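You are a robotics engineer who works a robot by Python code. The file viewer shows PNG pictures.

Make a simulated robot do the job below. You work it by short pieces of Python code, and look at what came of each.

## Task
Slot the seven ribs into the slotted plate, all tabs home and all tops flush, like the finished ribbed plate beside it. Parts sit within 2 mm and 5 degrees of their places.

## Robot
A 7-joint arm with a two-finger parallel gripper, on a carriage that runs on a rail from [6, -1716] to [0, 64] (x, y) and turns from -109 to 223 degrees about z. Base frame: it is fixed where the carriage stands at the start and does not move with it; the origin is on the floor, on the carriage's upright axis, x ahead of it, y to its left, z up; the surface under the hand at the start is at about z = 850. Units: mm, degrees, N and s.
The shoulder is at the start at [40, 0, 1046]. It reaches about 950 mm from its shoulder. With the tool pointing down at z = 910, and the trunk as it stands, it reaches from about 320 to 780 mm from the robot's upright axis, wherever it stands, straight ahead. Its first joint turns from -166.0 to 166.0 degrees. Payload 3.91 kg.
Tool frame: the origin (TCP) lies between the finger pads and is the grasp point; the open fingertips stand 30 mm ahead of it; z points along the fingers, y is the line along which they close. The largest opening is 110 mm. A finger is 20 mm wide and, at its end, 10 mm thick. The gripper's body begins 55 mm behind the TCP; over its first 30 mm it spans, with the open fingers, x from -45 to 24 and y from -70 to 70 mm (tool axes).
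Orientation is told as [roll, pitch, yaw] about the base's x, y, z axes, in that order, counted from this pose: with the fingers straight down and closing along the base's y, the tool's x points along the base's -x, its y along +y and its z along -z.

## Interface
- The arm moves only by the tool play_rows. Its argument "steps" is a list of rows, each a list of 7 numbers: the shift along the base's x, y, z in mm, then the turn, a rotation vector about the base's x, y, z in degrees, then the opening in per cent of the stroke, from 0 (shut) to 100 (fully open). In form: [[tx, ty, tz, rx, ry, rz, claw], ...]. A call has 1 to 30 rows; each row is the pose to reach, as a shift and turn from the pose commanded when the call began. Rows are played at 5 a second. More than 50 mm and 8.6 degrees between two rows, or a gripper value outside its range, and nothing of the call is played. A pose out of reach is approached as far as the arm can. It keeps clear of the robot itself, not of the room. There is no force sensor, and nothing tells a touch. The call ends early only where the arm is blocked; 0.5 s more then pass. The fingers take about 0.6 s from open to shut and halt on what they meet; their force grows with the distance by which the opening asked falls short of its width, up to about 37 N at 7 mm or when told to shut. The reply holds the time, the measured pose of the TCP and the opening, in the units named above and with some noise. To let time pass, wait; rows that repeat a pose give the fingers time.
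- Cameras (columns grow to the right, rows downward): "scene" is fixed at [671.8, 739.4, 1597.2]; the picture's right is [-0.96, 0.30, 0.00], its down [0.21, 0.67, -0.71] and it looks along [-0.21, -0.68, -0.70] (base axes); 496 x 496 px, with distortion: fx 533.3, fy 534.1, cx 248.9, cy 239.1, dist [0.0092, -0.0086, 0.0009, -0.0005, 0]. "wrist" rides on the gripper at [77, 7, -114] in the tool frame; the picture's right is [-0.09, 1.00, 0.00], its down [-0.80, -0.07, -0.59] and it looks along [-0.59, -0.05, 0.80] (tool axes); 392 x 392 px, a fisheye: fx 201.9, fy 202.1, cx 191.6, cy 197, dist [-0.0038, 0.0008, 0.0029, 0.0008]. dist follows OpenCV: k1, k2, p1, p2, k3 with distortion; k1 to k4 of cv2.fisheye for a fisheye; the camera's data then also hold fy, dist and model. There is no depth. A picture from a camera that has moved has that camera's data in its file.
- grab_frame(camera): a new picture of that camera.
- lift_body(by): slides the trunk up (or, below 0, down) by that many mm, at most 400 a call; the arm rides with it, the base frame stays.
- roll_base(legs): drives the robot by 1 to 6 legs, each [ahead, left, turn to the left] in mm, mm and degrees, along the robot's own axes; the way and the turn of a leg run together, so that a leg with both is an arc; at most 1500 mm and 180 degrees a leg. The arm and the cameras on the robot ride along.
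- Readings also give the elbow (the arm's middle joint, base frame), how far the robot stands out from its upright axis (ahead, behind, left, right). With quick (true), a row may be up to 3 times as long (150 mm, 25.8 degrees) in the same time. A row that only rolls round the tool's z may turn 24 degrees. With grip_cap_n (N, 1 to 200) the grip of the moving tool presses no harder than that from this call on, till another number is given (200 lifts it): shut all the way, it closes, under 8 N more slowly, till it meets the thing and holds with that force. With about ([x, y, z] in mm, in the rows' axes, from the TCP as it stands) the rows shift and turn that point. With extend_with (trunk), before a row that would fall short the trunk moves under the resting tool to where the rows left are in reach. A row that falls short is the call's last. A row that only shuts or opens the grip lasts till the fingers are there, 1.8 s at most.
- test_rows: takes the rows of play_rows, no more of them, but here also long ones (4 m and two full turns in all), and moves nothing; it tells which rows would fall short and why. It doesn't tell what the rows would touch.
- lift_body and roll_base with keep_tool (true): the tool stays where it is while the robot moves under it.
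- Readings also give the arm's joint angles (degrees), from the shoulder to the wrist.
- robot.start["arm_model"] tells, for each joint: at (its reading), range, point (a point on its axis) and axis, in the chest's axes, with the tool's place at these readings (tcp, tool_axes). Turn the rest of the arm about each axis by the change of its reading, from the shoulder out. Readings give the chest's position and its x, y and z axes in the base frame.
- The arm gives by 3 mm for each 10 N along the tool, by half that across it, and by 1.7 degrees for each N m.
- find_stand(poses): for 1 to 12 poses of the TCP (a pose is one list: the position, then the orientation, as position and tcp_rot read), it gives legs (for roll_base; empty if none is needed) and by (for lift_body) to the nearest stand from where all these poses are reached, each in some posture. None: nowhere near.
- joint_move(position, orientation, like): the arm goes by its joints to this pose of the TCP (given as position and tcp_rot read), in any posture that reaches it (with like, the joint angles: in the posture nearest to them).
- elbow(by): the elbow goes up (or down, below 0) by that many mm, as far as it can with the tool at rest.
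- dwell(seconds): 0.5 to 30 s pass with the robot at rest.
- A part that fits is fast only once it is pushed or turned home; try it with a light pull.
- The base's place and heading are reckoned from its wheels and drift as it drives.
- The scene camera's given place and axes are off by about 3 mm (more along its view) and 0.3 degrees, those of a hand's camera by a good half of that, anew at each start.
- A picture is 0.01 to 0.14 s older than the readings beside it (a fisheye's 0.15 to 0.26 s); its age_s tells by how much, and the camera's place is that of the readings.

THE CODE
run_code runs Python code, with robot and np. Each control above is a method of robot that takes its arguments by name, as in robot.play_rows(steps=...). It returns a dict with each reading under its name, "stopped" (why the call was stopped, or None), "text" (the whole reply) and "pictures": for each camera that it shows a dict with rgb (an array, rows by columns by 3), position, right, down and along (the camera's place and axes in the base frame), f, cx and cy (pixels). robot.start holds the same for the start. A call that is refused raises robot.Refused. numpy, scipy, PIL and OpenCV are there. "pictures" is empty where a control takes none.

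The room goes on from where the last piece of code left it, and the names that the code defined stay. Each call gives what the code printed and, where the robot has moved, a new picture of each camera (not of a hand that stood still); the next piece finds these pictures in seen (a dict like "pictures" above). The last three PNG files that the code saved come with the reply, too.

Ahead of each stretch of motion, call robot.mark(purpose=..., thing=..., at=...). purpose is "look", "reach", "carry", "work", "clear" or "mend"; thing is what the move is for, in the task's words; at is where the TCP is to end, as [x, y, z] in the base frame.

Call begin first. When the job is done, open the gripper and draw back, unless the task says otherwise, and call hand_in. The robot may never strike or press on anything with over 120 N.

Request:
begin()

```text
The code runs in /workdir/runs/start0.
t: 0.0
position: [377.1, -259.7, 1129.3]
tcp_rot: [0.0, 0.0, 0.0]
gripper_width: 110.2
joint angles: [41.4, 5.5, 4.0, 104.4, -0.4, 70.2, -37.2]
elbow: [96.0, -47.5, 1421.4]
trunk travel left (down, up): [-491.0, 99.0]
robot x, y, heading: [1.5, 1.0, 0.1]
stands out: [431.0, 209.0, 274.0, 1927.0]
chest position: [0.7, -1.9, 1045.9]
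chest axes: [[1.0, 0.0, 0.0], [0.0, 1.0, 0.0], [0.0, 0.0, 1.0]]
at 0 s; pictures: scene, wrist
```

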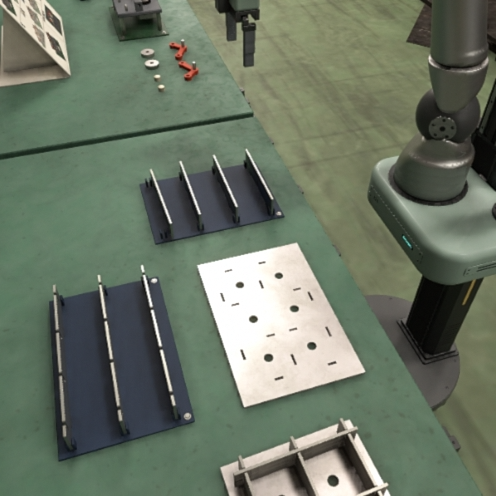

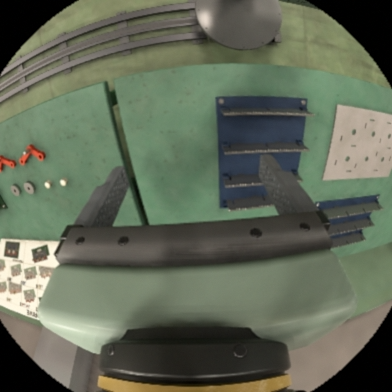

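```python
import cv2, numpy as np
from PIL import Image
print(robot.start.keys())
for k,v in robot.start.items():
    if k!='pictures': print(k,v)
for c,p in robot.start['pictures'].items():
    print(c,{k:(v if k!='rgb' else v.shape) for k,v in p.items()})
S0=robot.start['pictures']['scene']; W0=robot.start['pictures']['wrist']
def save(rgb,name,box=None,s=3):
    im=rgb if box is None else rgb[box[1]:box[3],box[0]:box[2]]
    im=cv2.resize(np.ascontiguousarray(im),None,fx=s,fy=s,interpolation=cv2.INTER_CUBIC)
    Image.fromarray(im).save(name)
save(S0['rgb'],'a.png',s=3)
save(W0['rgb'],'b.png',s=3)
```

```text
dict_keys(['stopped', 'text', 't', 'position', 'tcp_rot', 'gripper_width', 'joint angles', 'elbow', 'trunk travel left (down, up)', 'robot x, y, heading', 'stands out', 'chest position', 'chest axes', 'pictures', 'arm_model'])
stopped None
text t: 0.0
position: [377.1, -259.7, 1129.3]
tcp_rot: [0.0, 0.0, 0.0]
gripper_width: 110.2
joint angles: [41.4, 5.5, 4.0, 104.4, -0.4, 70.2, -37.2]
elbow: [96.0, -47.5, 1421.4]
trunk travel left (down, up): [-491.0, 99.0]
robot x, y, heading: [1.5, 1.0, 0.1]
stands out: [431.0, 209.0, 274.0, 1927.0]
chest position: [0.7, -1.9, 1045.9]
chest axes: [[1.0, 0.0, 0.0], [0.0, 1.0, 0.0], [0.0, 0.0, 1.0]]
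t 0.0
position [377.1, -259.7, 1129.3]
tcp_rot [0.0, 0.0, 0.0]
gripper_width 110.2
joint angles [41.4, 5.5, 4.0, 104.4, -0.4, 70.2, -37.2]
elbow [96.0, -47.5, 1421.4]
trunk travel left (down, up) [-491.0, 99.0]
robot x, y, heading [1.5, 1.0, 0.1]
stands out [431.0, 209.0, 274.0, 1927.0]
chest position [0.7, -1.9, 1045.9]
chest axes [[1.0, 0.0, 0.0], [0.0, 1.0, 0.0], [0.0, 0.0, 1.0]]
arm_model {'at': [41.35, 5.49, 3.97, 104.36, -0.4, 70.15, -37.23], 'range': [[-164.0, 164.0], [-84.0, 118.0], [-147.0, 147.0], [2.0, 147.0], [-164.0, 164.0], [-115.0, 115.0], [-172.0, 172.0]], 'point': [[40.0, 0.0, -160.0], [40.0, 0.0, 0.0], [48.2, -7.2, 113.5], [97.2, -46.8, 374.7], [193.5, -120.4, 371.1], [376.8, -259.8, 288.0], [376.8, -259.8, 218.0]], 'axis': [[0.0, 0.0, -1.0], [0.6607, 0.7507, 0.0], [0.0718, -0.0632, 0.9954], [0.6073, 0.7944, 0.0066], [0.7487, -0.5695, -0.3394], [0.6054, 0.7959, 0.0001], [0.0002, 0.0, -1.0]], 'slides': [False, False, False, False, False, False, False], 'tcp': [376.8, -259.8, 83.0], 'tool_axes': [[-1.0, 0.0006, -0.0002], [0.0006, 1.0, 0.0], [0.0002, 0.0, -1.0]]}
scene {'position': array([ 671.8,  739.4, 1597.2]), 'right': array([-0.9551,  0.2962,  0.    ]), 'down': array([ 0.2081,  0.671 , -0.7117]), 'along': array([-0.2108, -0.6798, -0.7025]), 'f': 533.3, 'cx': 248.9, 'cy': 239.1, 'fy': 534.1, 'dist': array([ 0.0092, -0.0086,  0.0009, -0.0005,  0.    ]), 'model': 'radial', 'age_s': 0.052, 'rgb': (496, 496, 3)}
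wrist {'position': array([ 300.6, -252.2, 1244.2]), 'right': array([0.0885, 0.9961, 0.001 ]), 'down': array([ 0.8009, -0.0718,  0.5944]), 'along': array([ 0.5922, -0.0519, -0.8041]), 'f': 201.9, 'cx': 191.6, 'cy': 197.0, 'fy': 202.1, 'dist': array([-0.0038,  0.0008,  0.0029,  0.0008]), 'model': 'fisheye', 'age_s': 0.197, 'rgb': (392, 392, 3)}
at 0 s; pictures: a.png, b.png
```

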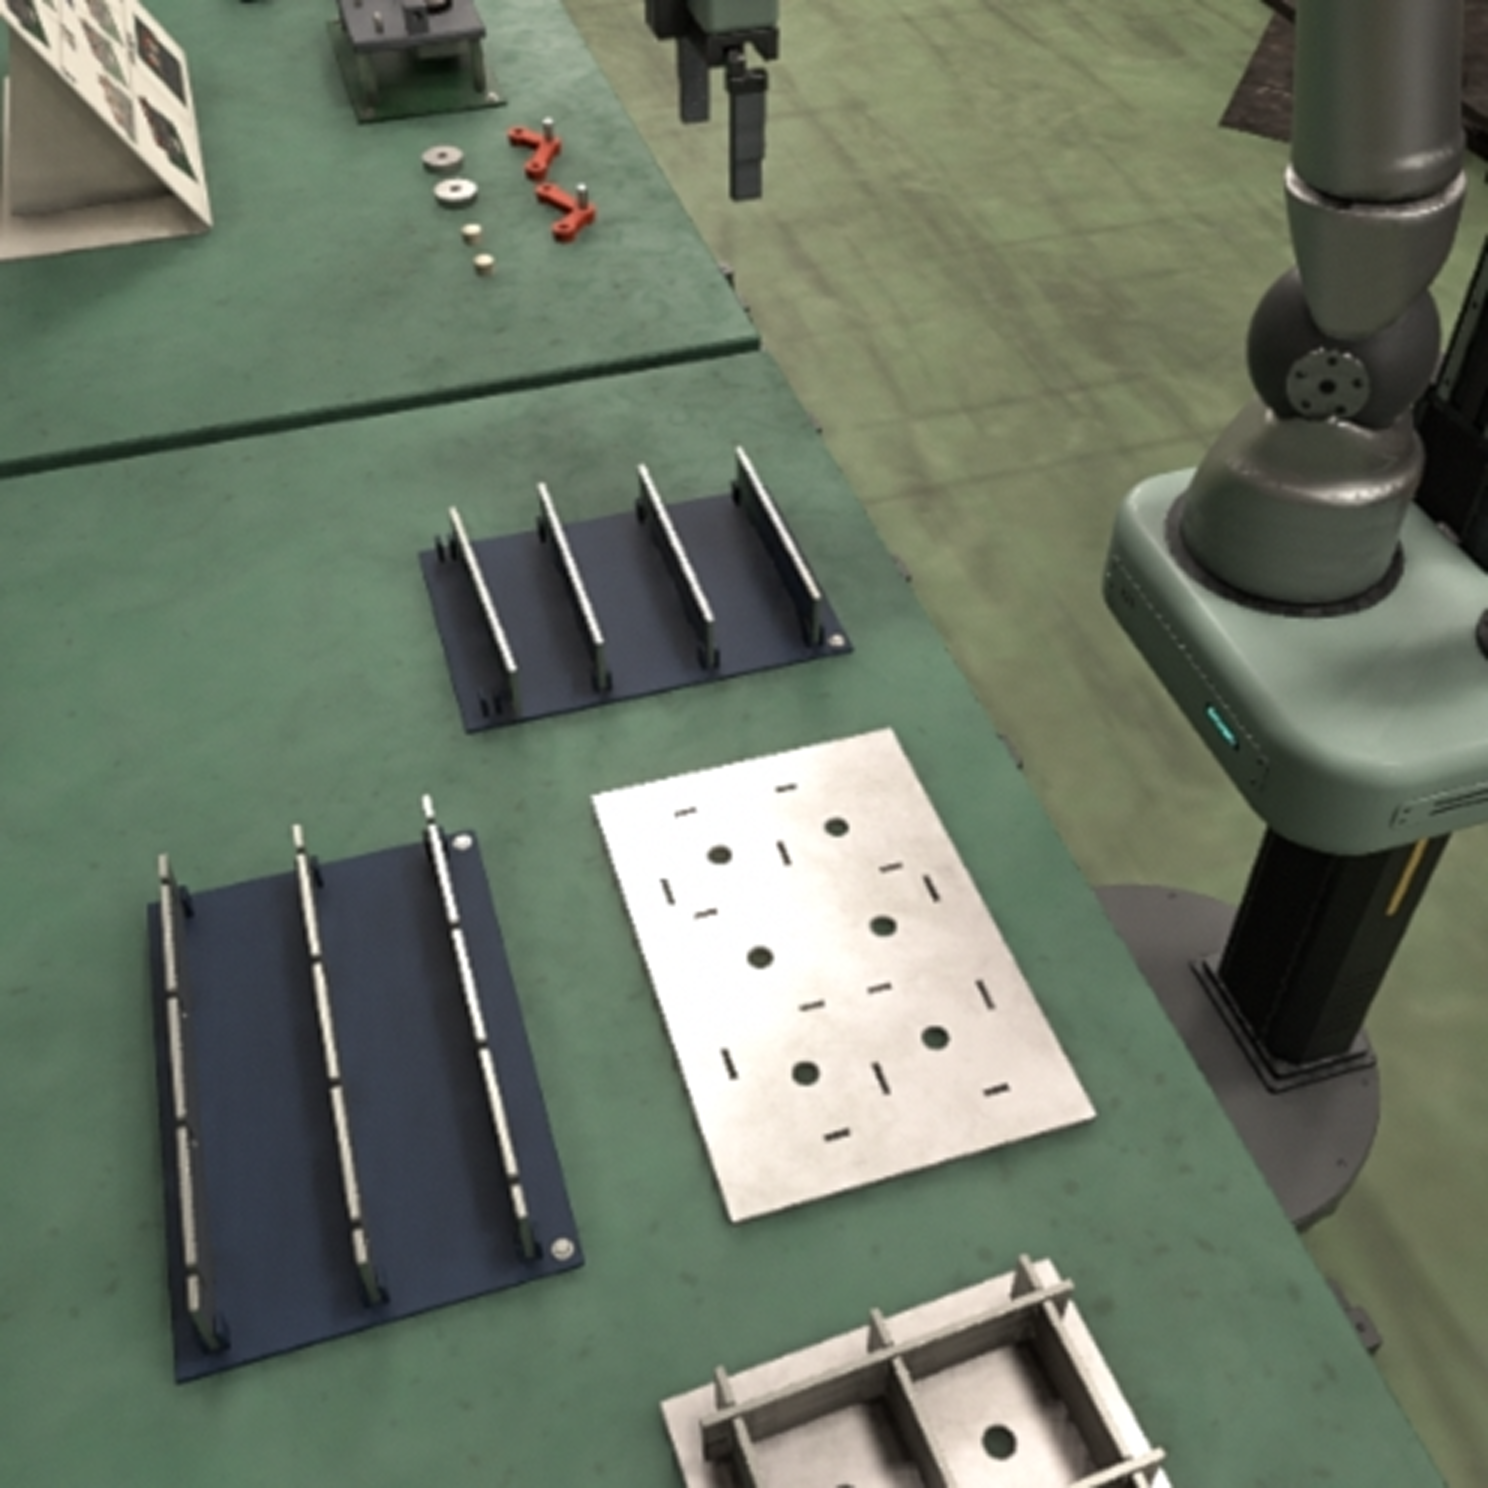

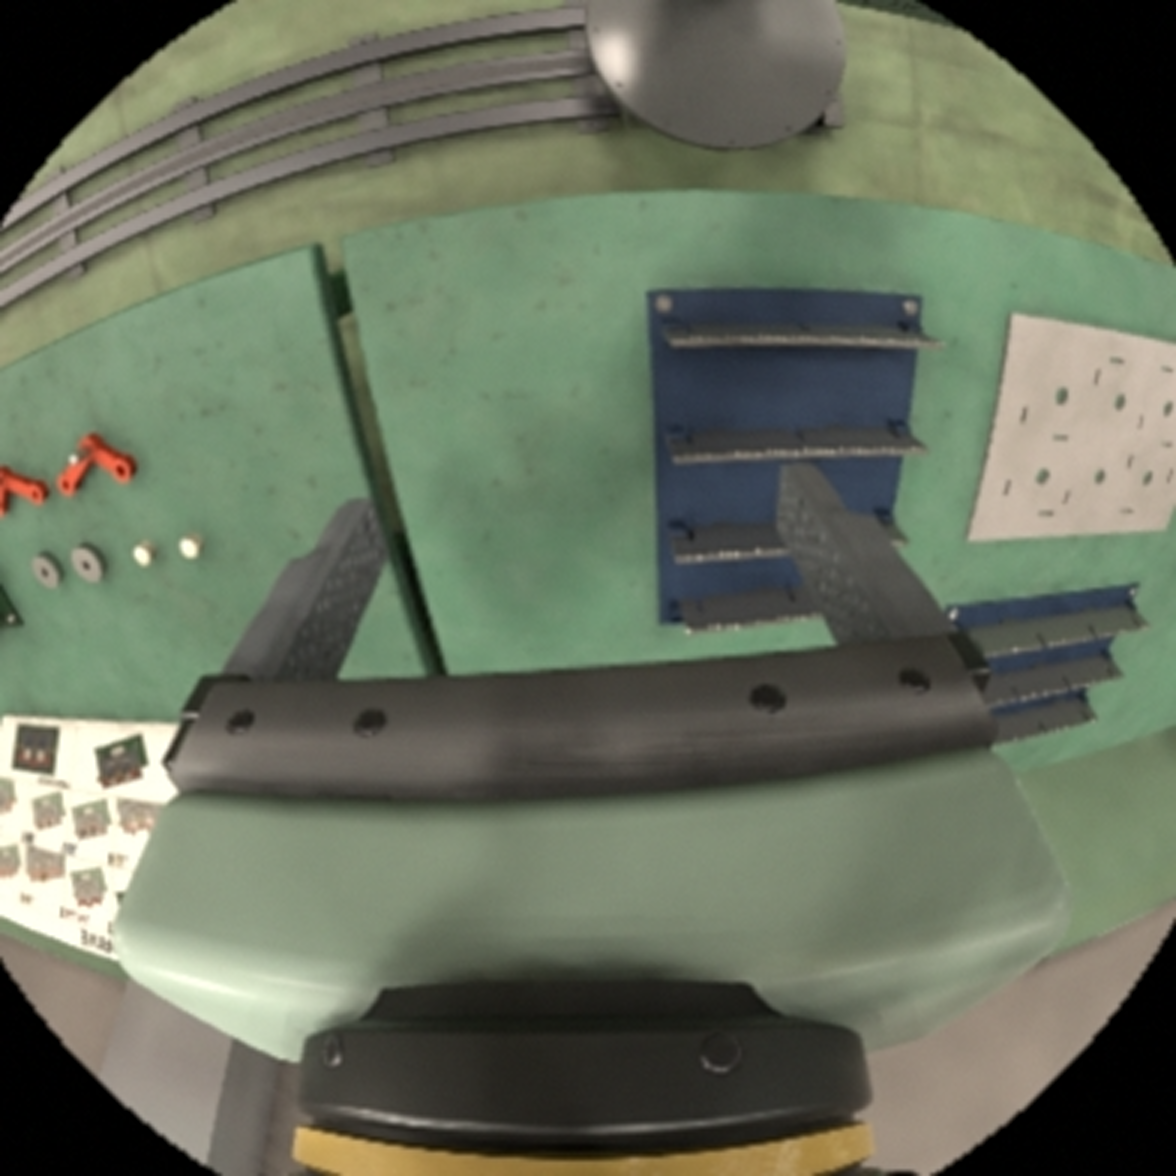

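```python
from scipy.spatial.transform import Rotation as Rot
from scipy.optimize import least_squares
def camR(c):
    R=np.array([c['right'],c['down'],c['along']],float)
    u,s,vt=np.linalg.svd(R); return u@vt
def proj(c,P):
    P=np.asarray(P,float); sh=P.shape[:-1]; P=P.reshape(-1,3)
    q=(P-c['position'])@camR(c).T
    d=c['dist']
    if c['model']=='fisheye':
        r=np.hypot(q[:,0],q[:,1])+1e-12; th=np.arctan2(r,q[:,2])
        td=th*(1+d[0]*th**2+d[1]*th**4+d[2]*th**6+d[3]*th**8)
        x=q[:,0]/r*td; y=q[:,1]/r*td
    else:
        a=q[:,0]/q[:,2]; b=q[:,1]/q[:,2]; r2=a*a+b*b
        k=1+d[0]*r2+d[1]*r2**2+d[4]*r2**3
        x=a*k+2*d[2]*a*b+d[3]*(r2+2*a*a); y=b*k+d[2]*(r2+2*b*b)+2*d[3]*a*b
    return np.stack([c['f']*x+c['cx'],c['fy']*y+c['cy']],-1).reshape(sh+(2,))
def ray(c,uv):
    uv=np.asarray(uv,float); sh=uv.shape[:-1]; uv=uv.reshape(-1,2)
    x=(uv[:,0]-c['cx'])/c['f']; y=(uv[:,1]-c['cy'])/c['fy']; d=c['dist']
    if c['model']=='fisheye':
        td=np.hypot(x,y)+1e-12; th=td.copy()
        for i in range(20): th=td/(1+d[0]*th**2+d[1]*th**4+d[2]*th**6+d[3]*th**8)
        q=np.stack([x/td*np.sin(th),y/td*np.sin(th),np.cos(th)],-1)
    else:
        a,b=x.copy(),y.copy()
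        for i in range(20):
            r2=a*a+b*b; k=1+d[0]*r2+d[1]*r2**2+d[4]*r2**3
            a=(x-(2*d[2]*a*b+d[3]*(r2+2*a*a)))/k; b=(y-(d[2]*(r2+2*b*b)+2*d[3]*a*b))/k
        q=np.stack([a,b,np.ones_like(a)],-1); q/=np.linalg.norm(q,axis=1)[:,None]
    return (q@camR(c)).reshape(sh+(3,))
def onz(c,uv,z):
    r=ray(c,uv); t=(z-c['position'][2])/r[...,2]
    return c['position']+r*t[...,None]
def avg(cam,n=12):
    ps=[robot.grab_frame(camera=cam) for i in range(n)]
    pics=[p['pictures'][cam] for p in ps]
    c=dict(pics[0]); c['img']=np.mean([p['rgb'].astype(float) for p in pics],0)
    c['rgb']=np.clip(c['img']+.5,0,255).astype(np.uint8)
    for k in ['position','right','down','along']: c[k]=np.mean([p[k] for p in pics],0)
    c['all']=pics; c['reads']=[{k:v for k,v in p.items() if k!='pictures'} for p in ps]
    return c
SA=avg('scene',16); WA=avg('wrist',16)
print(SA['reads'][0]); print(WA['reads'][-1])
print([p['position'] for p in WA['all'][:5]],[p['along'] for p in WA['all'][:5]])
print(np.std([p['rgb'].astype(float) for p in SA['all']],0).mean(),np.std([p['rgb'].astype(float) for p in WA['all']],0).mean())
def gam(c,g=0.6):
    return np.clip(255*(c['img']/255)**g,0,255).astype(np.uint8)
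save(gam(SA),'a.png',(130,135,300,255),8)
save(gam(SA),'b.png',(35,250,215,470),6)
save(gam(WA,0.7),'c.png',(200,80,392,260),7)
```

```text
{'stopped': None, 'text': 'taken', 'taken': ''}
{'stopped': None, 'text': 'taken', 'taken': ''}
[array([ 300.6, -252.2, 1244.2]), array([ 300.6, -252.2, 1244.2]), array([ 300.6, -252.2, 1244.2]), array([ 300.6, -252.2, 1244.2]), array([ 300.6, -252.2, 1244.2])] [array([ 0.5922, -0.0519, -0.8041]), array([ 0.5922, -0.0519, -0.8041]), array([ 0.5922, -0.0519, -0.8041]), array([ 0.5922, -0.0519, -0.8041]), array([ 0.5922, -0.0519, -0.8041])]
0.7335743760809064 5.03410375099107
at 0 s; pictures: a.png, b.png, c.png
```

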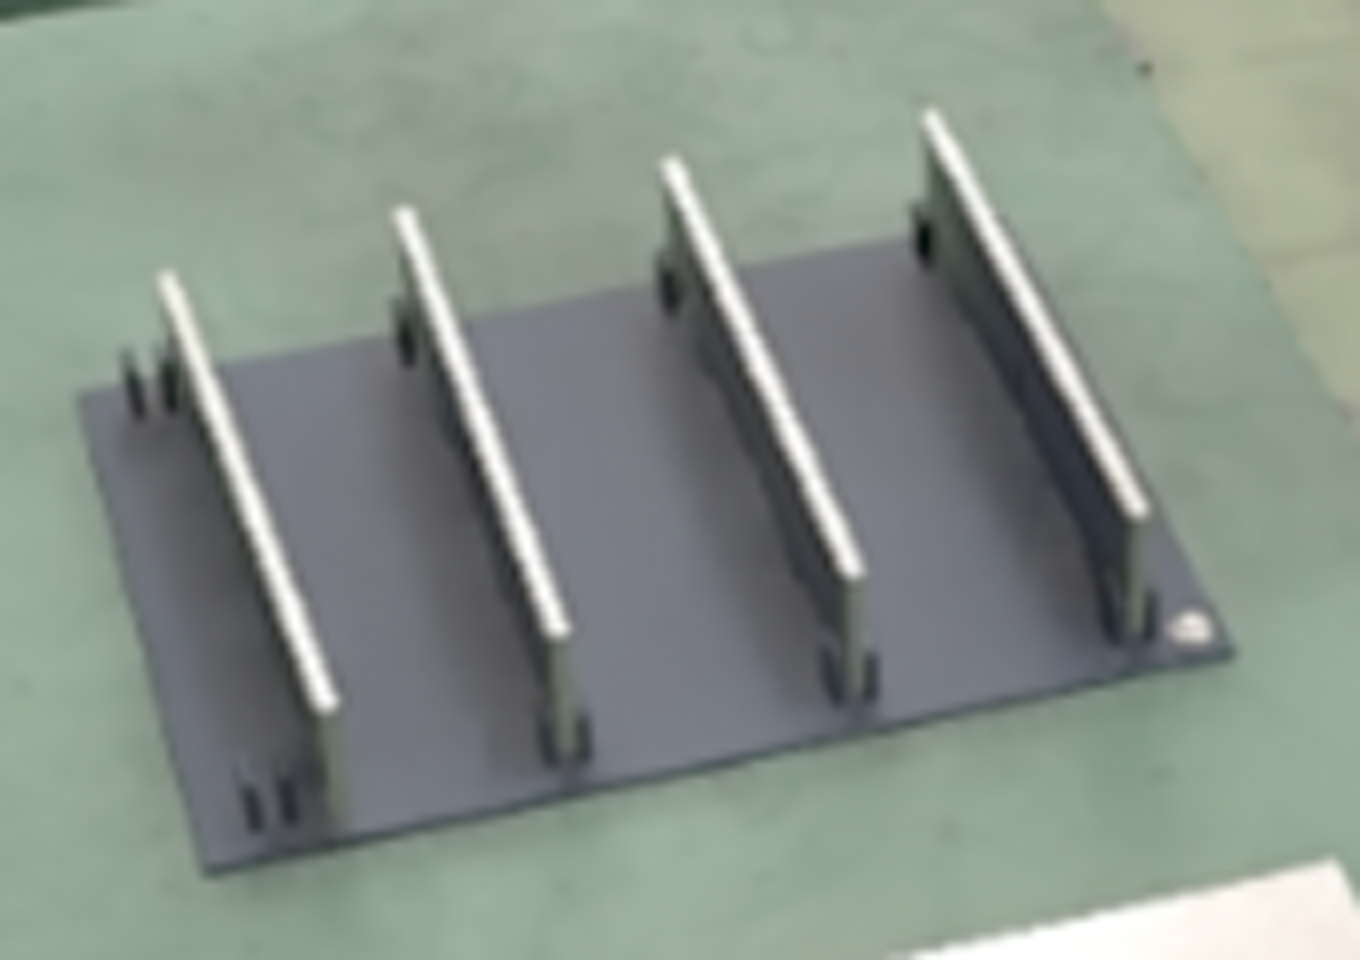

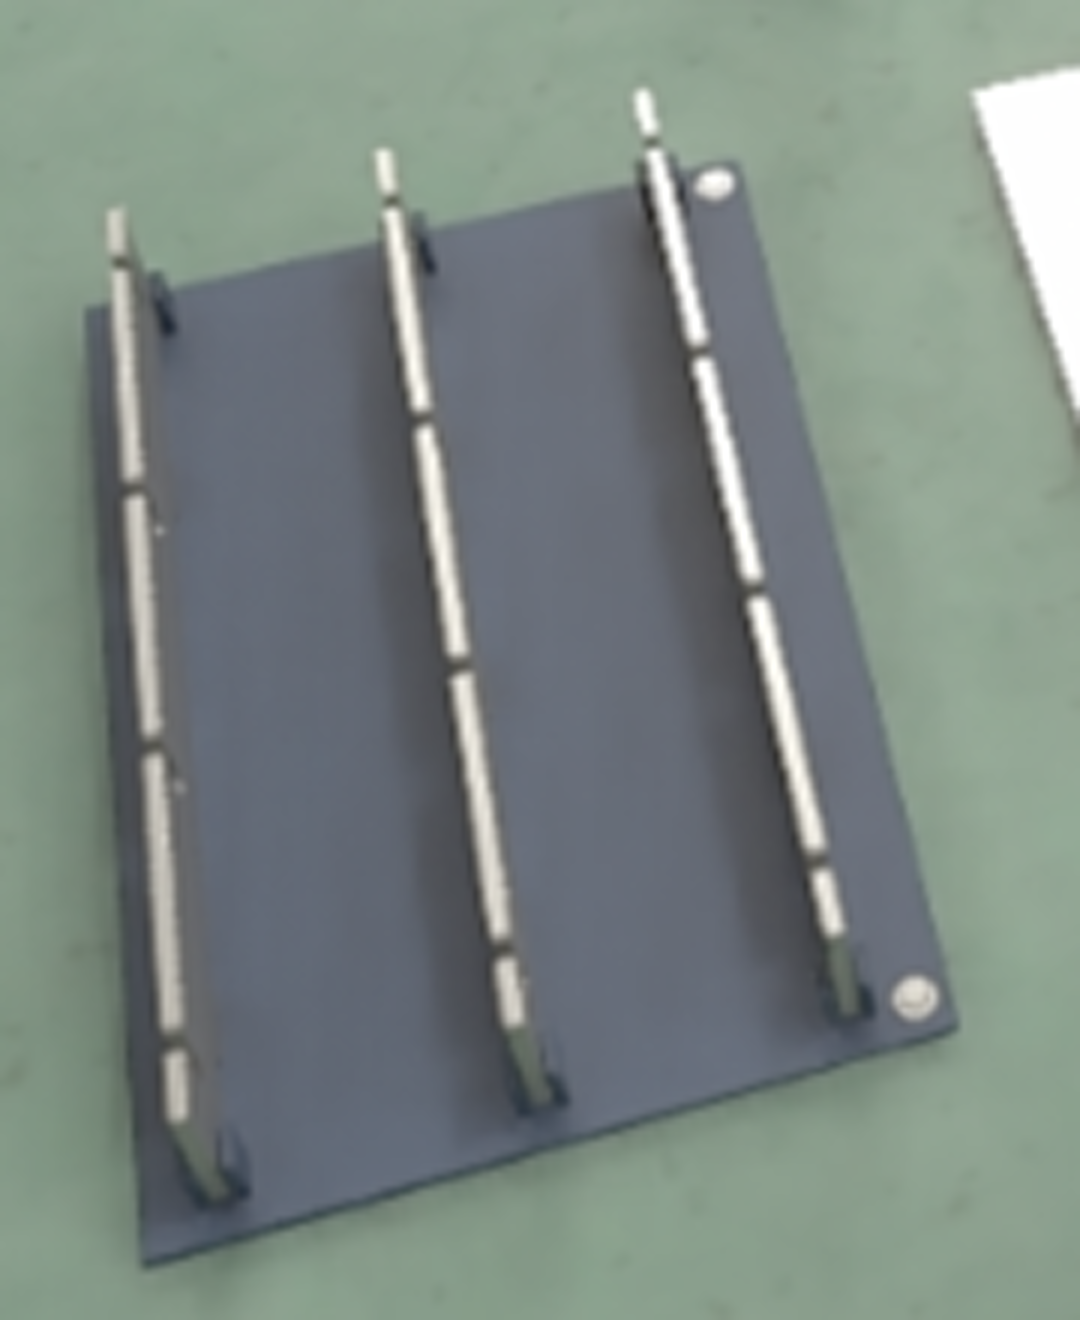

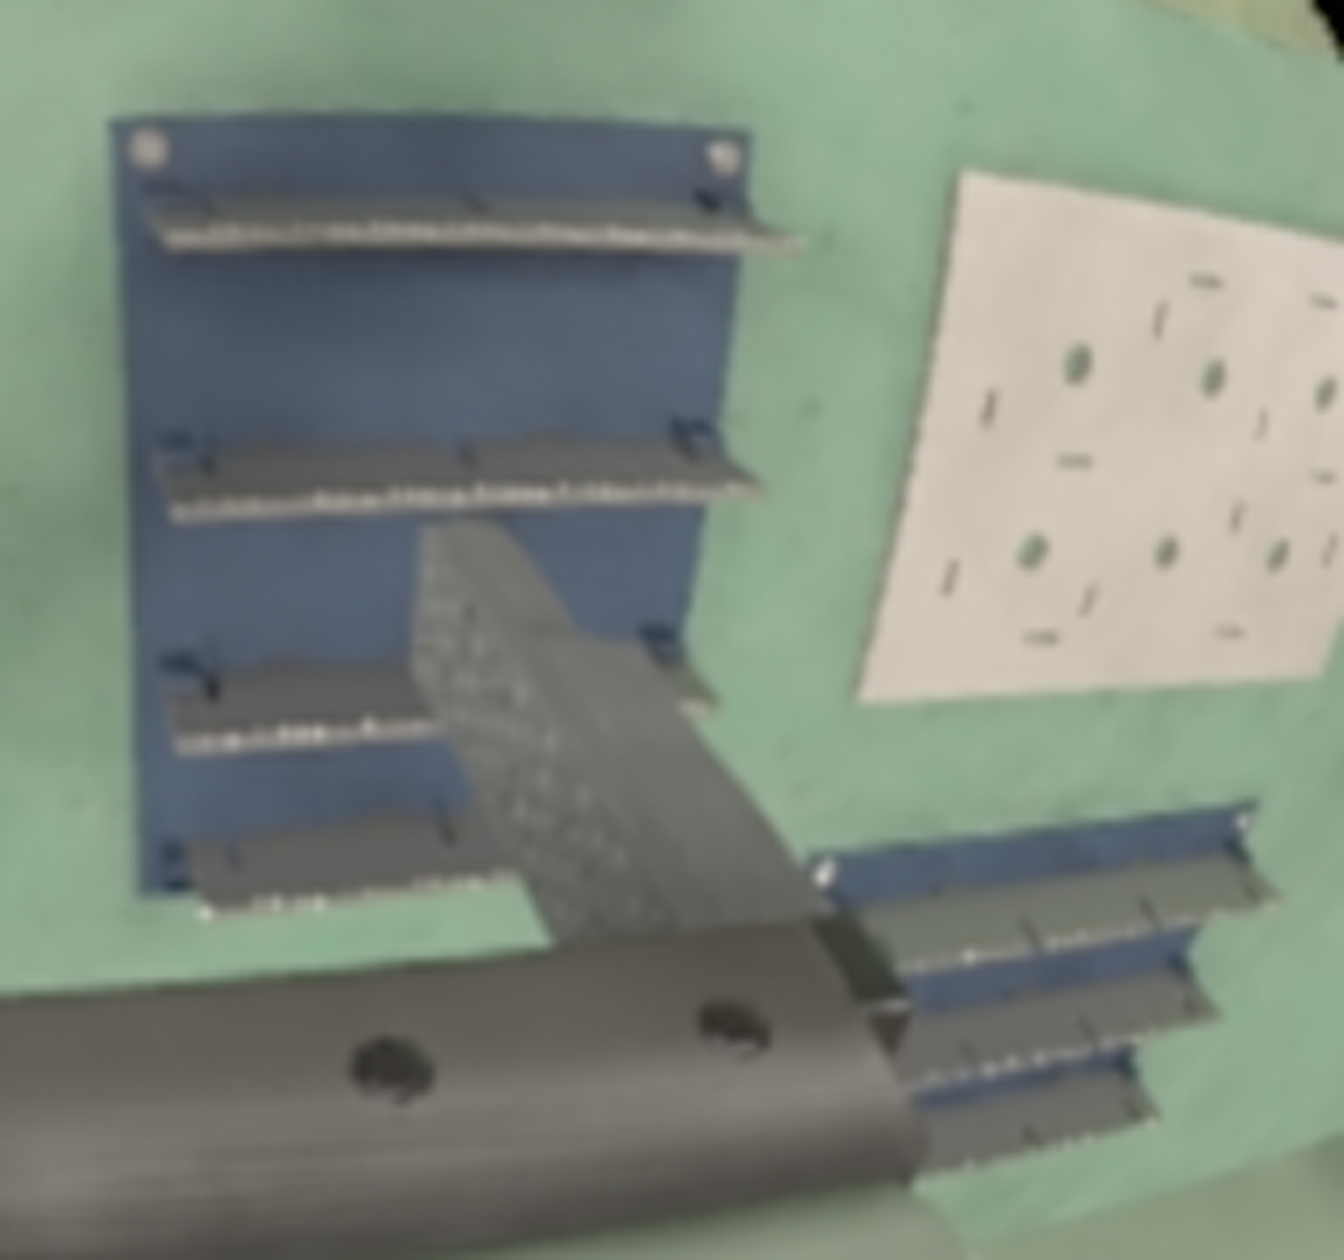

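```python
def sample(c,P,g=None):
    uv=proj(c,P).astype(np.float32)
    im=c['img'] if 'img' in c else c['rgb'].astype(float)
    o=cv2.remap(im.astype(np.float32),uv[...,0],uv[...,1],cv2.INTER_CUBIC)
    return o
def top(c,z,x0,x1,y0,y1,s=2.5):
    # picture: columns = +y, rows = +x
    ys=np.arange(y0,y1,1/s); xs=np.arange(x0,x1,1/s)
    Y,X=np.meshgrid(ys,xs)
    return sample(c,np.stack([X,Y,np.full_like(X,z)],-1))
def u8(o,g=1.0): return np.clip(255*(np.clip(o,0,255)/255)**g,0,255).astype(np.uint8)
def grid(o,x0,y0,s,step=50):
    o=np.ascontiguousarray(o)
    for x in np.arange(np.ceil(x0/step)*step,x0+o.shape[0]/s,step):
        r=int(round((x-x0)*s)); cv2.line(o,(0,r),(12,r),(255,255,0),1); cv2.putText(o,str(int(x)),(14,r+4),0,0.45,(255,255,0),1)
    for y in np.arange(np.ceil(y0/step)*step,y0+o.shape[1]/s,step):
        r=int(round((y-y0)*s)); cv2.line(o,(r,0),(r,12),(255,255,0),1); cv2.putText(o,str(int(y)),(r-14,26),0,0.45,(255,255,0),1)
    return o
Image.fromarray(grid(u8(top(SA,856,200,850,-300,600,1.7),0.8),200,-300,1.7)).save('a.png')
Image.fromarray(grid(u8(top(WA,856,200,850,-300,600,1.7),0.8),200,-300,1.7)).save('b.png')
save(SA['rgb'],'c.png',(200,400,410,496),7)
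```

```text
at 0 s; pictures: a.png, b.png, c.png
```

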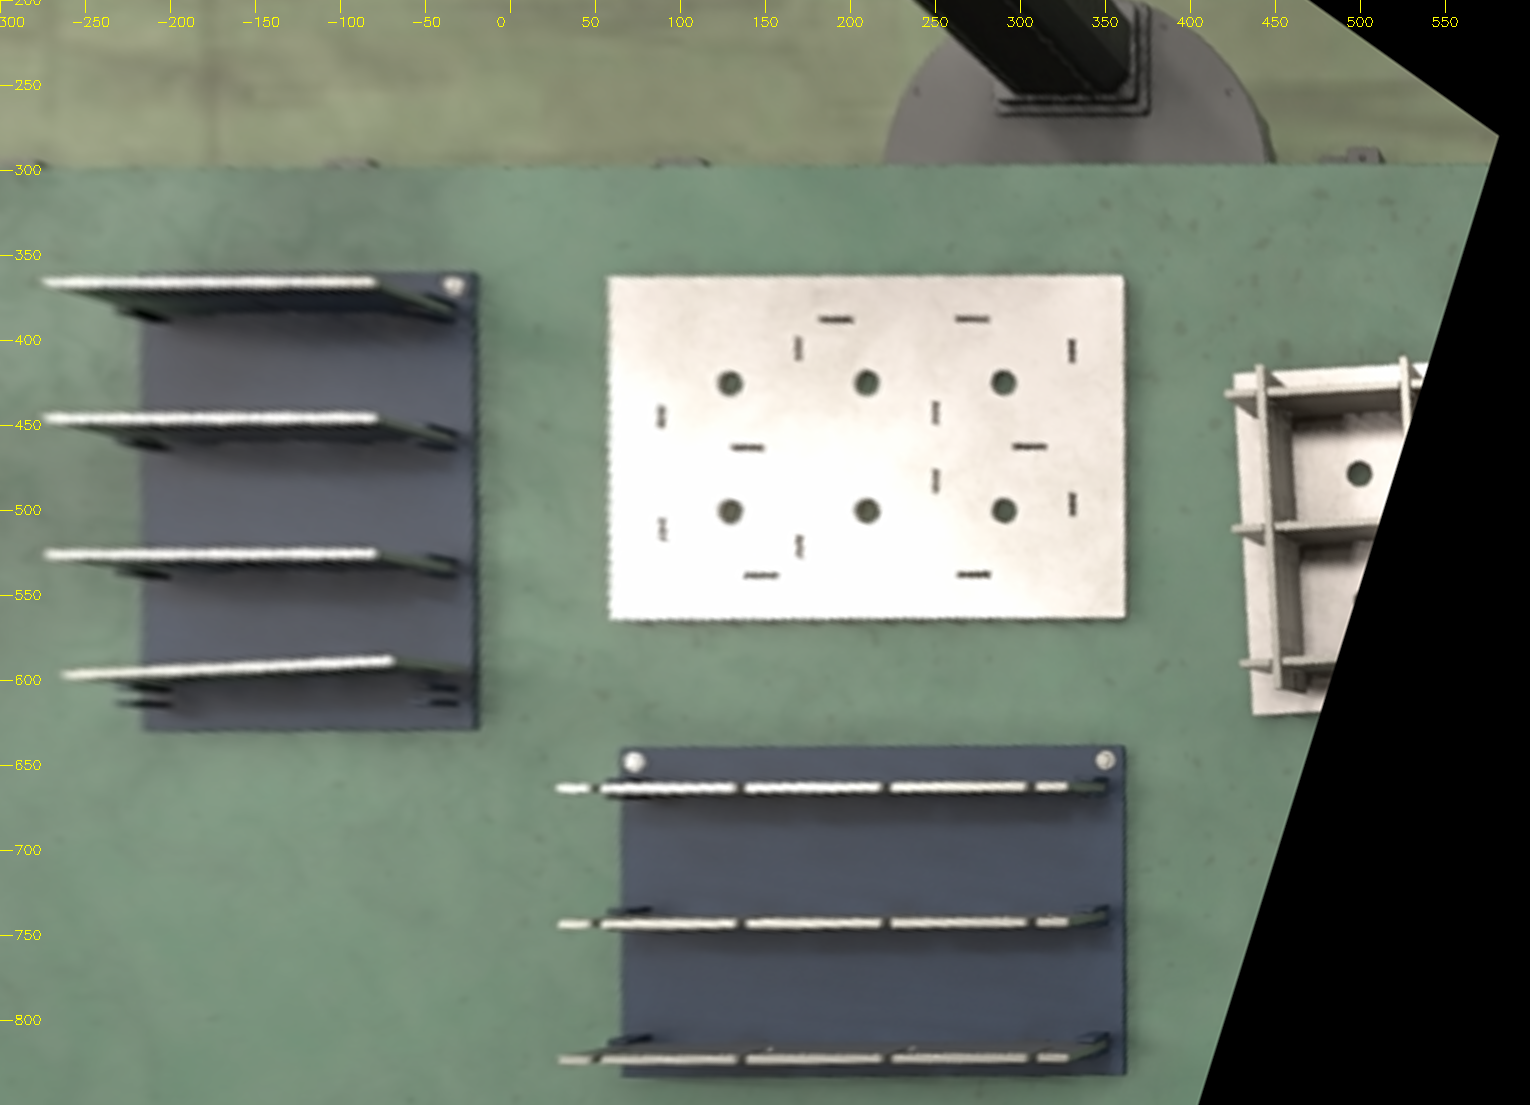

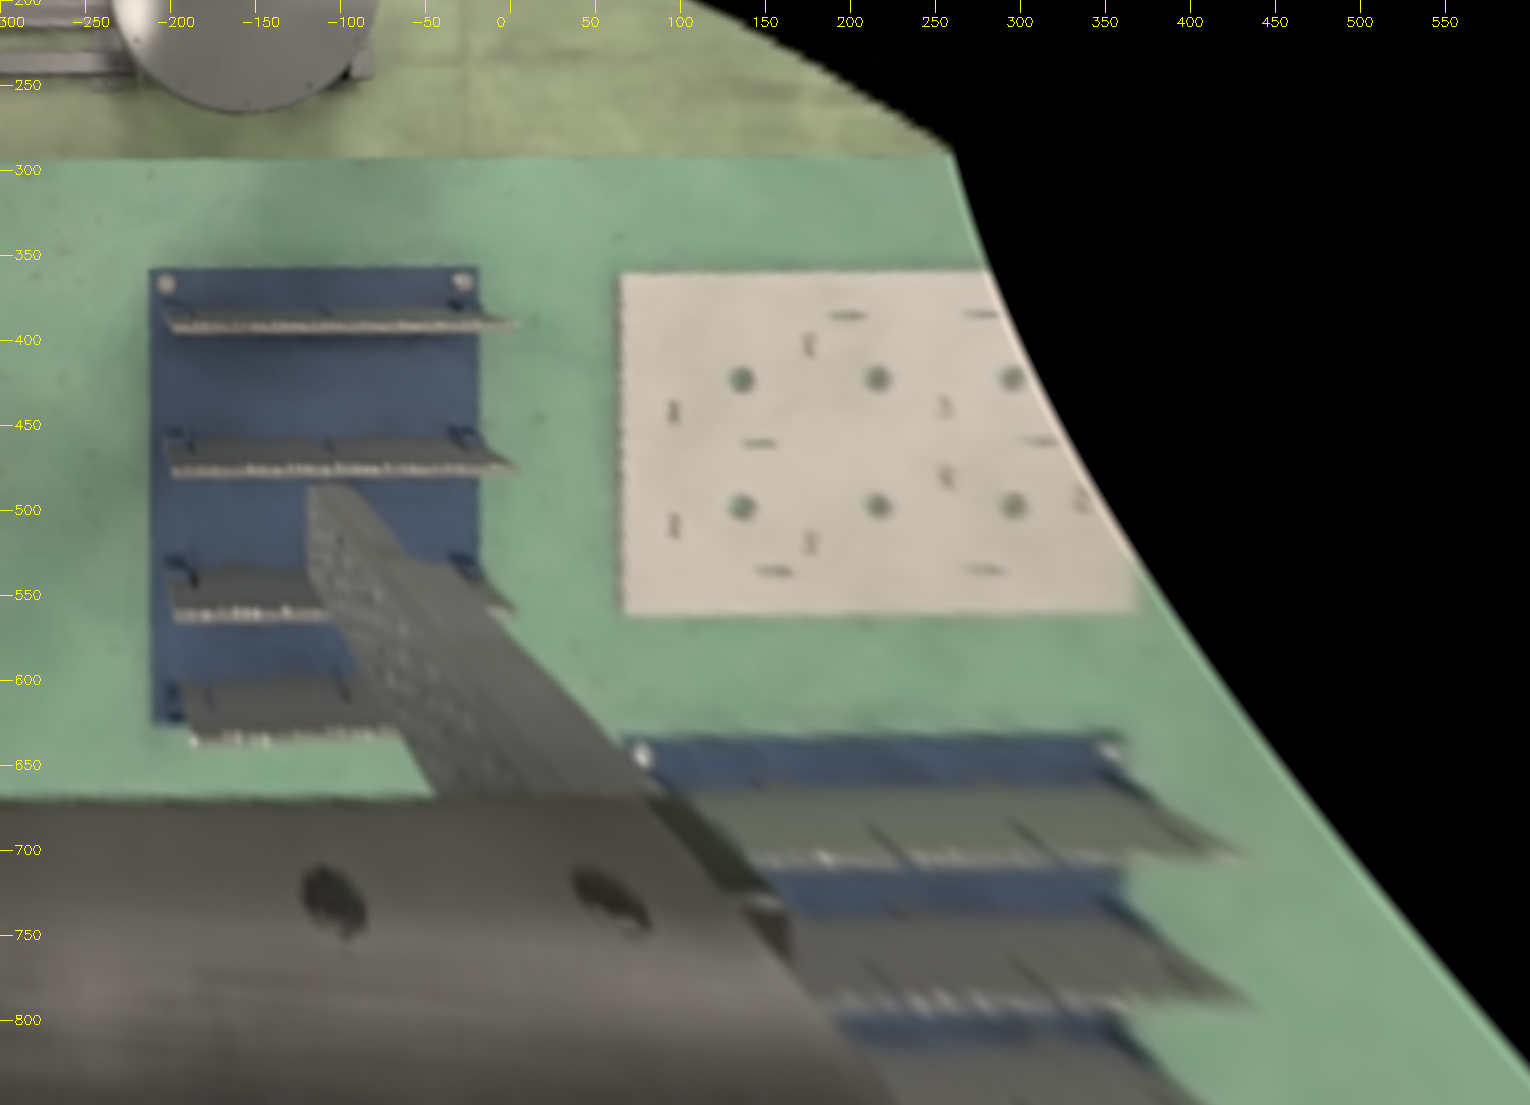

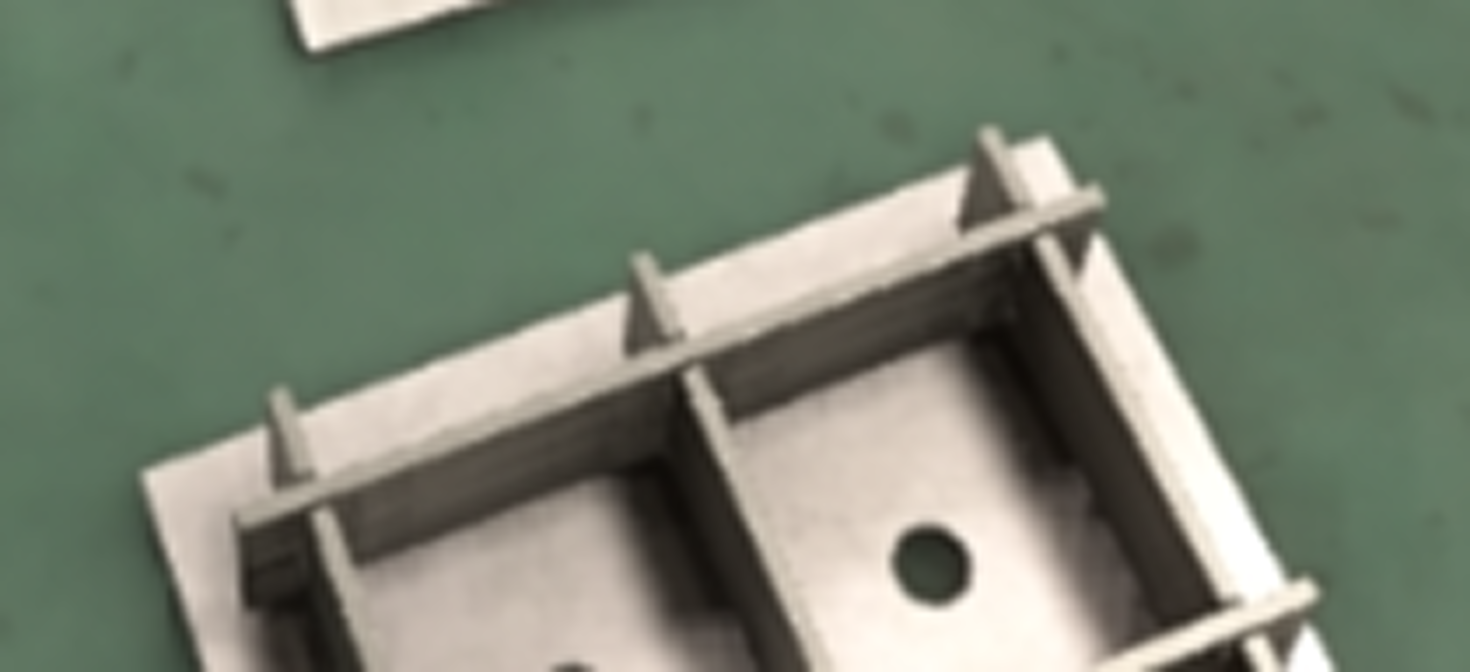

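```python
import os
print(os.cpu_count())
WA=avg('wrist',48)
def face(c,p0,p1,z0,z1,s=5,m=15):
    p0=np.array(p0,float);p1=np.array(p1,float);L=np.linalg.norm(p1-p0);e=(p1-p0)/L
    us=np.arange(-m,L+m,1/s); zs=np.arange(z1,z0,-1/s)
    U,Z=np.meshgrid(us,zs)
    P=np.stack([p0[0]+U*e[0],p0[1]+U*e[1],Z],-1)
    return sample(c,P)
def stretch(o,lo=None,hi=None):
    lo=np.percentile(o,1) if lo is None else lo; hi=np.percentile(o,99) if hi is None else hi
    return np.clip((o-lo)/(hi-lo)*255,0,255).astype(np.uint8)
o=[face(WA,(x,-205),(x,-25),835,910,s=5) for x in (381,456,531,595)]
Image.fromarray(stretch(np.vstack(o),20,110)).save('a.png')
o=[face(WA,(x,70),(x,350),835,910,s=4) for x in (657,732,807)]
Image.fromarray(stretch(np.vstack(o),20,120)).save('b.png')
o=[face(SA,(x,-210),(x,-28),835,910,s=5) for x in (386,461,536,597)]
Image.fromarray(stretch(np.vstack(o),10,110)).save('c.png')
```

```text
2
at 0 s; pictures: a.png, b.png, c.png
```

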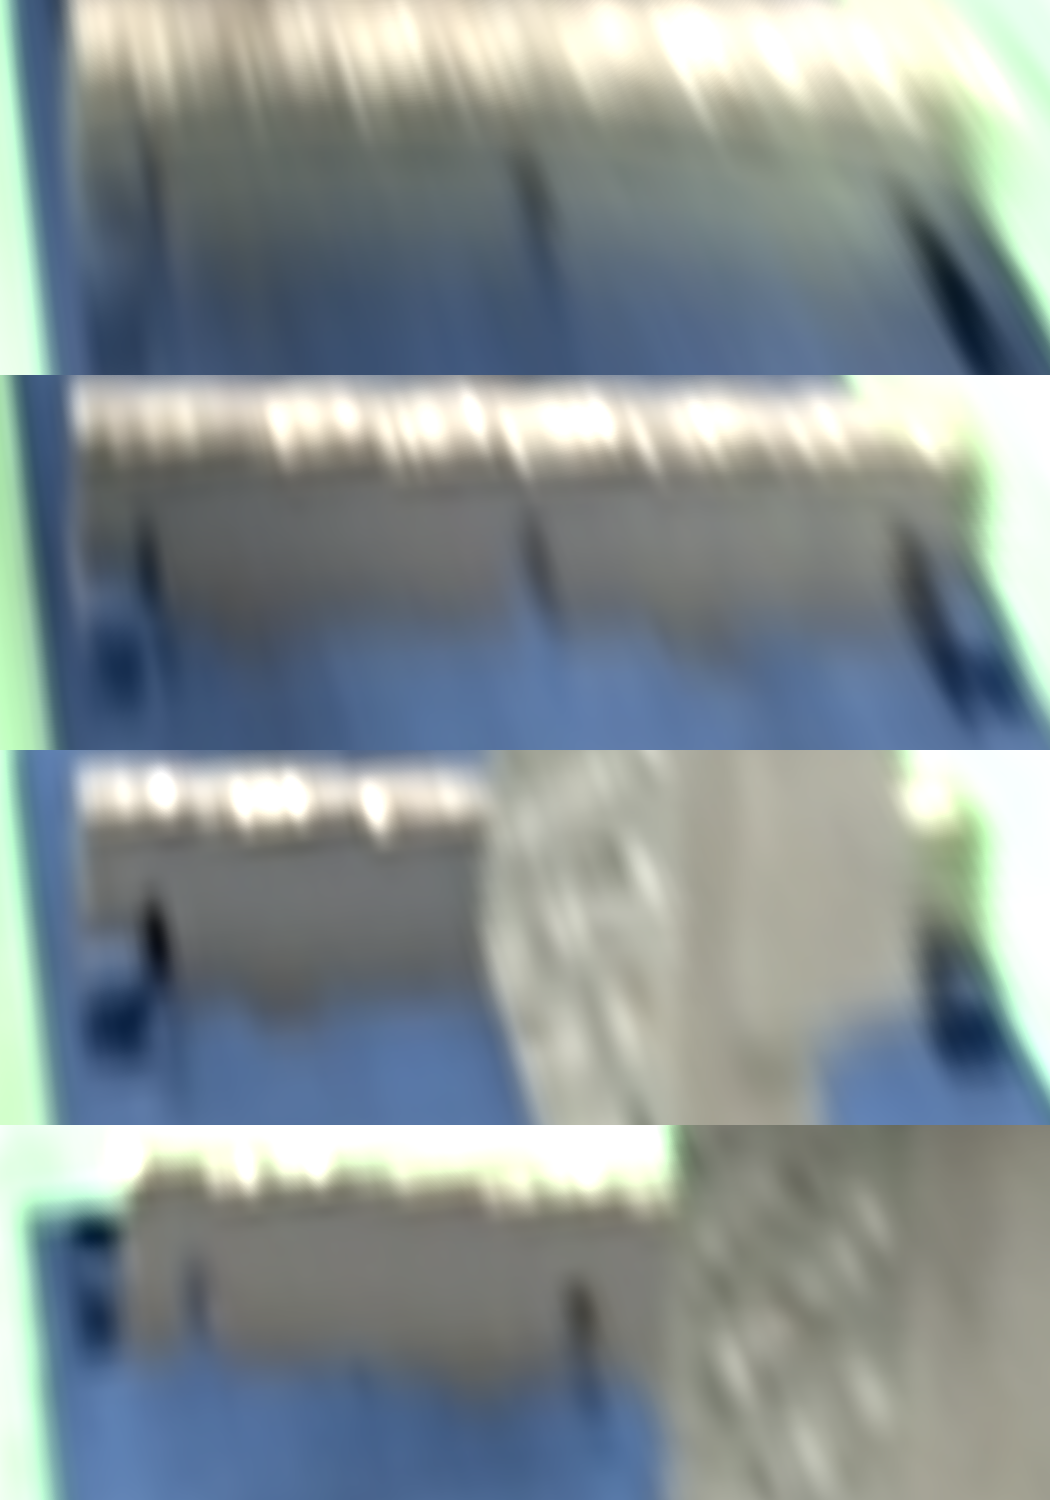

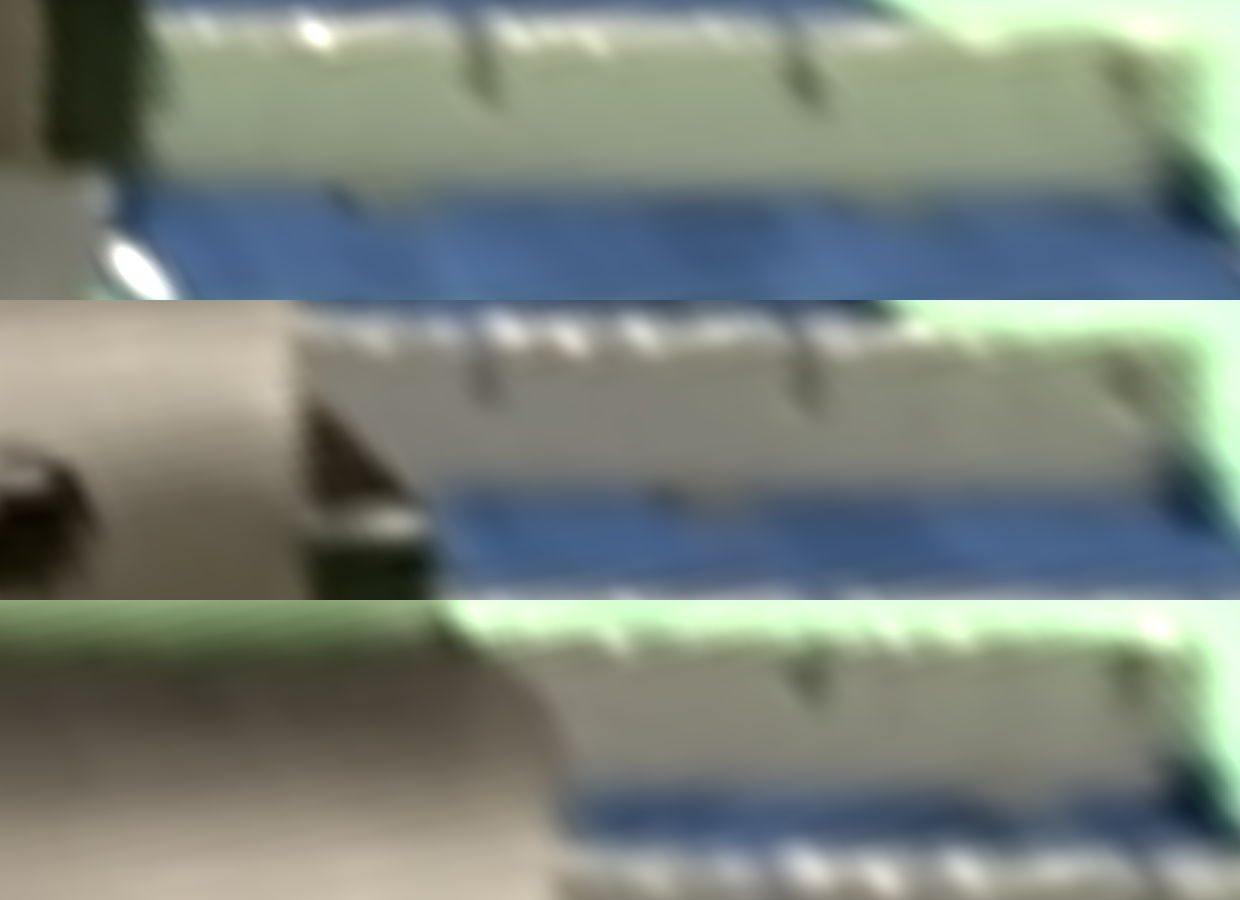

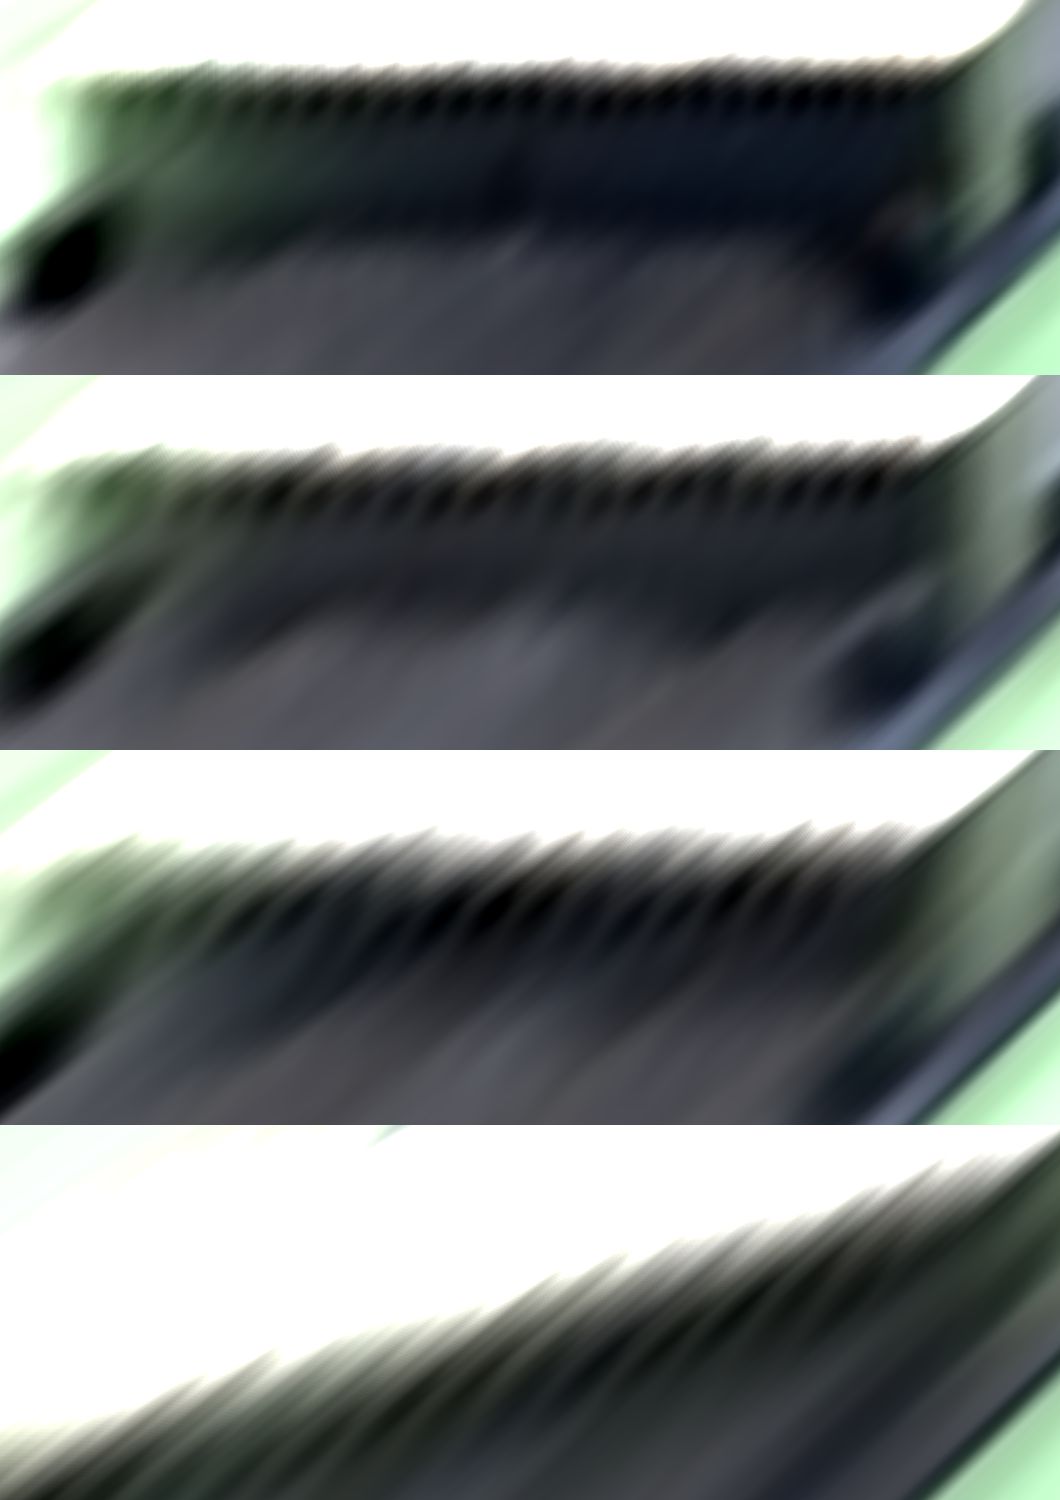

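```python
for P in ([661,210,905],[736,210,905],[811,210,905],[811,150,905]):
    for yaw in (90,-90):
        r=robot.find_stand(poses=[P+[0,0,yaw]]); print(P,yaw,r['text'])
p0=np.array([377.1,-259.7,1129.3])
for P in ([661,210,905],[736,210,905],[811,210,905]):
    r=robot.test_rows(steps=[list(np.array(P)-p0)+[0,0,90,40]]); print(P,r['text'])
```

```text
[661, 210, 905] 90 legs: [[-0.3, 68.2, 0.0]]
by: 0.0
[661, 210, 905] -90 legs: [[-0.3, 68.2, 0.0]]
by: 0.0
[736, 210, 905] 90 legs: None
by: None
[736, 210, 905] -90 legs: None
by: None
[811, 210, 905] 90 legs: None
by: None
[811, 210, 905] -90 legs: None
by: None
[811, 150, 905] 90 legs: None
by: None
[811, 150, 905] -90 legs: None
by: None
[661, 210, 905] every row is in reach
[736, 210, 905] every row is in reach
[811, 210, 905] would fall short: row 1 (row 1: the arm is stretched; short by 76.0 mm and 10.0 degrees; no clear posture reaches the last pose from here; with extend_with the robot looks for a place from which the rows are in reach)
at 0 s; pictures: scene, wrist
```

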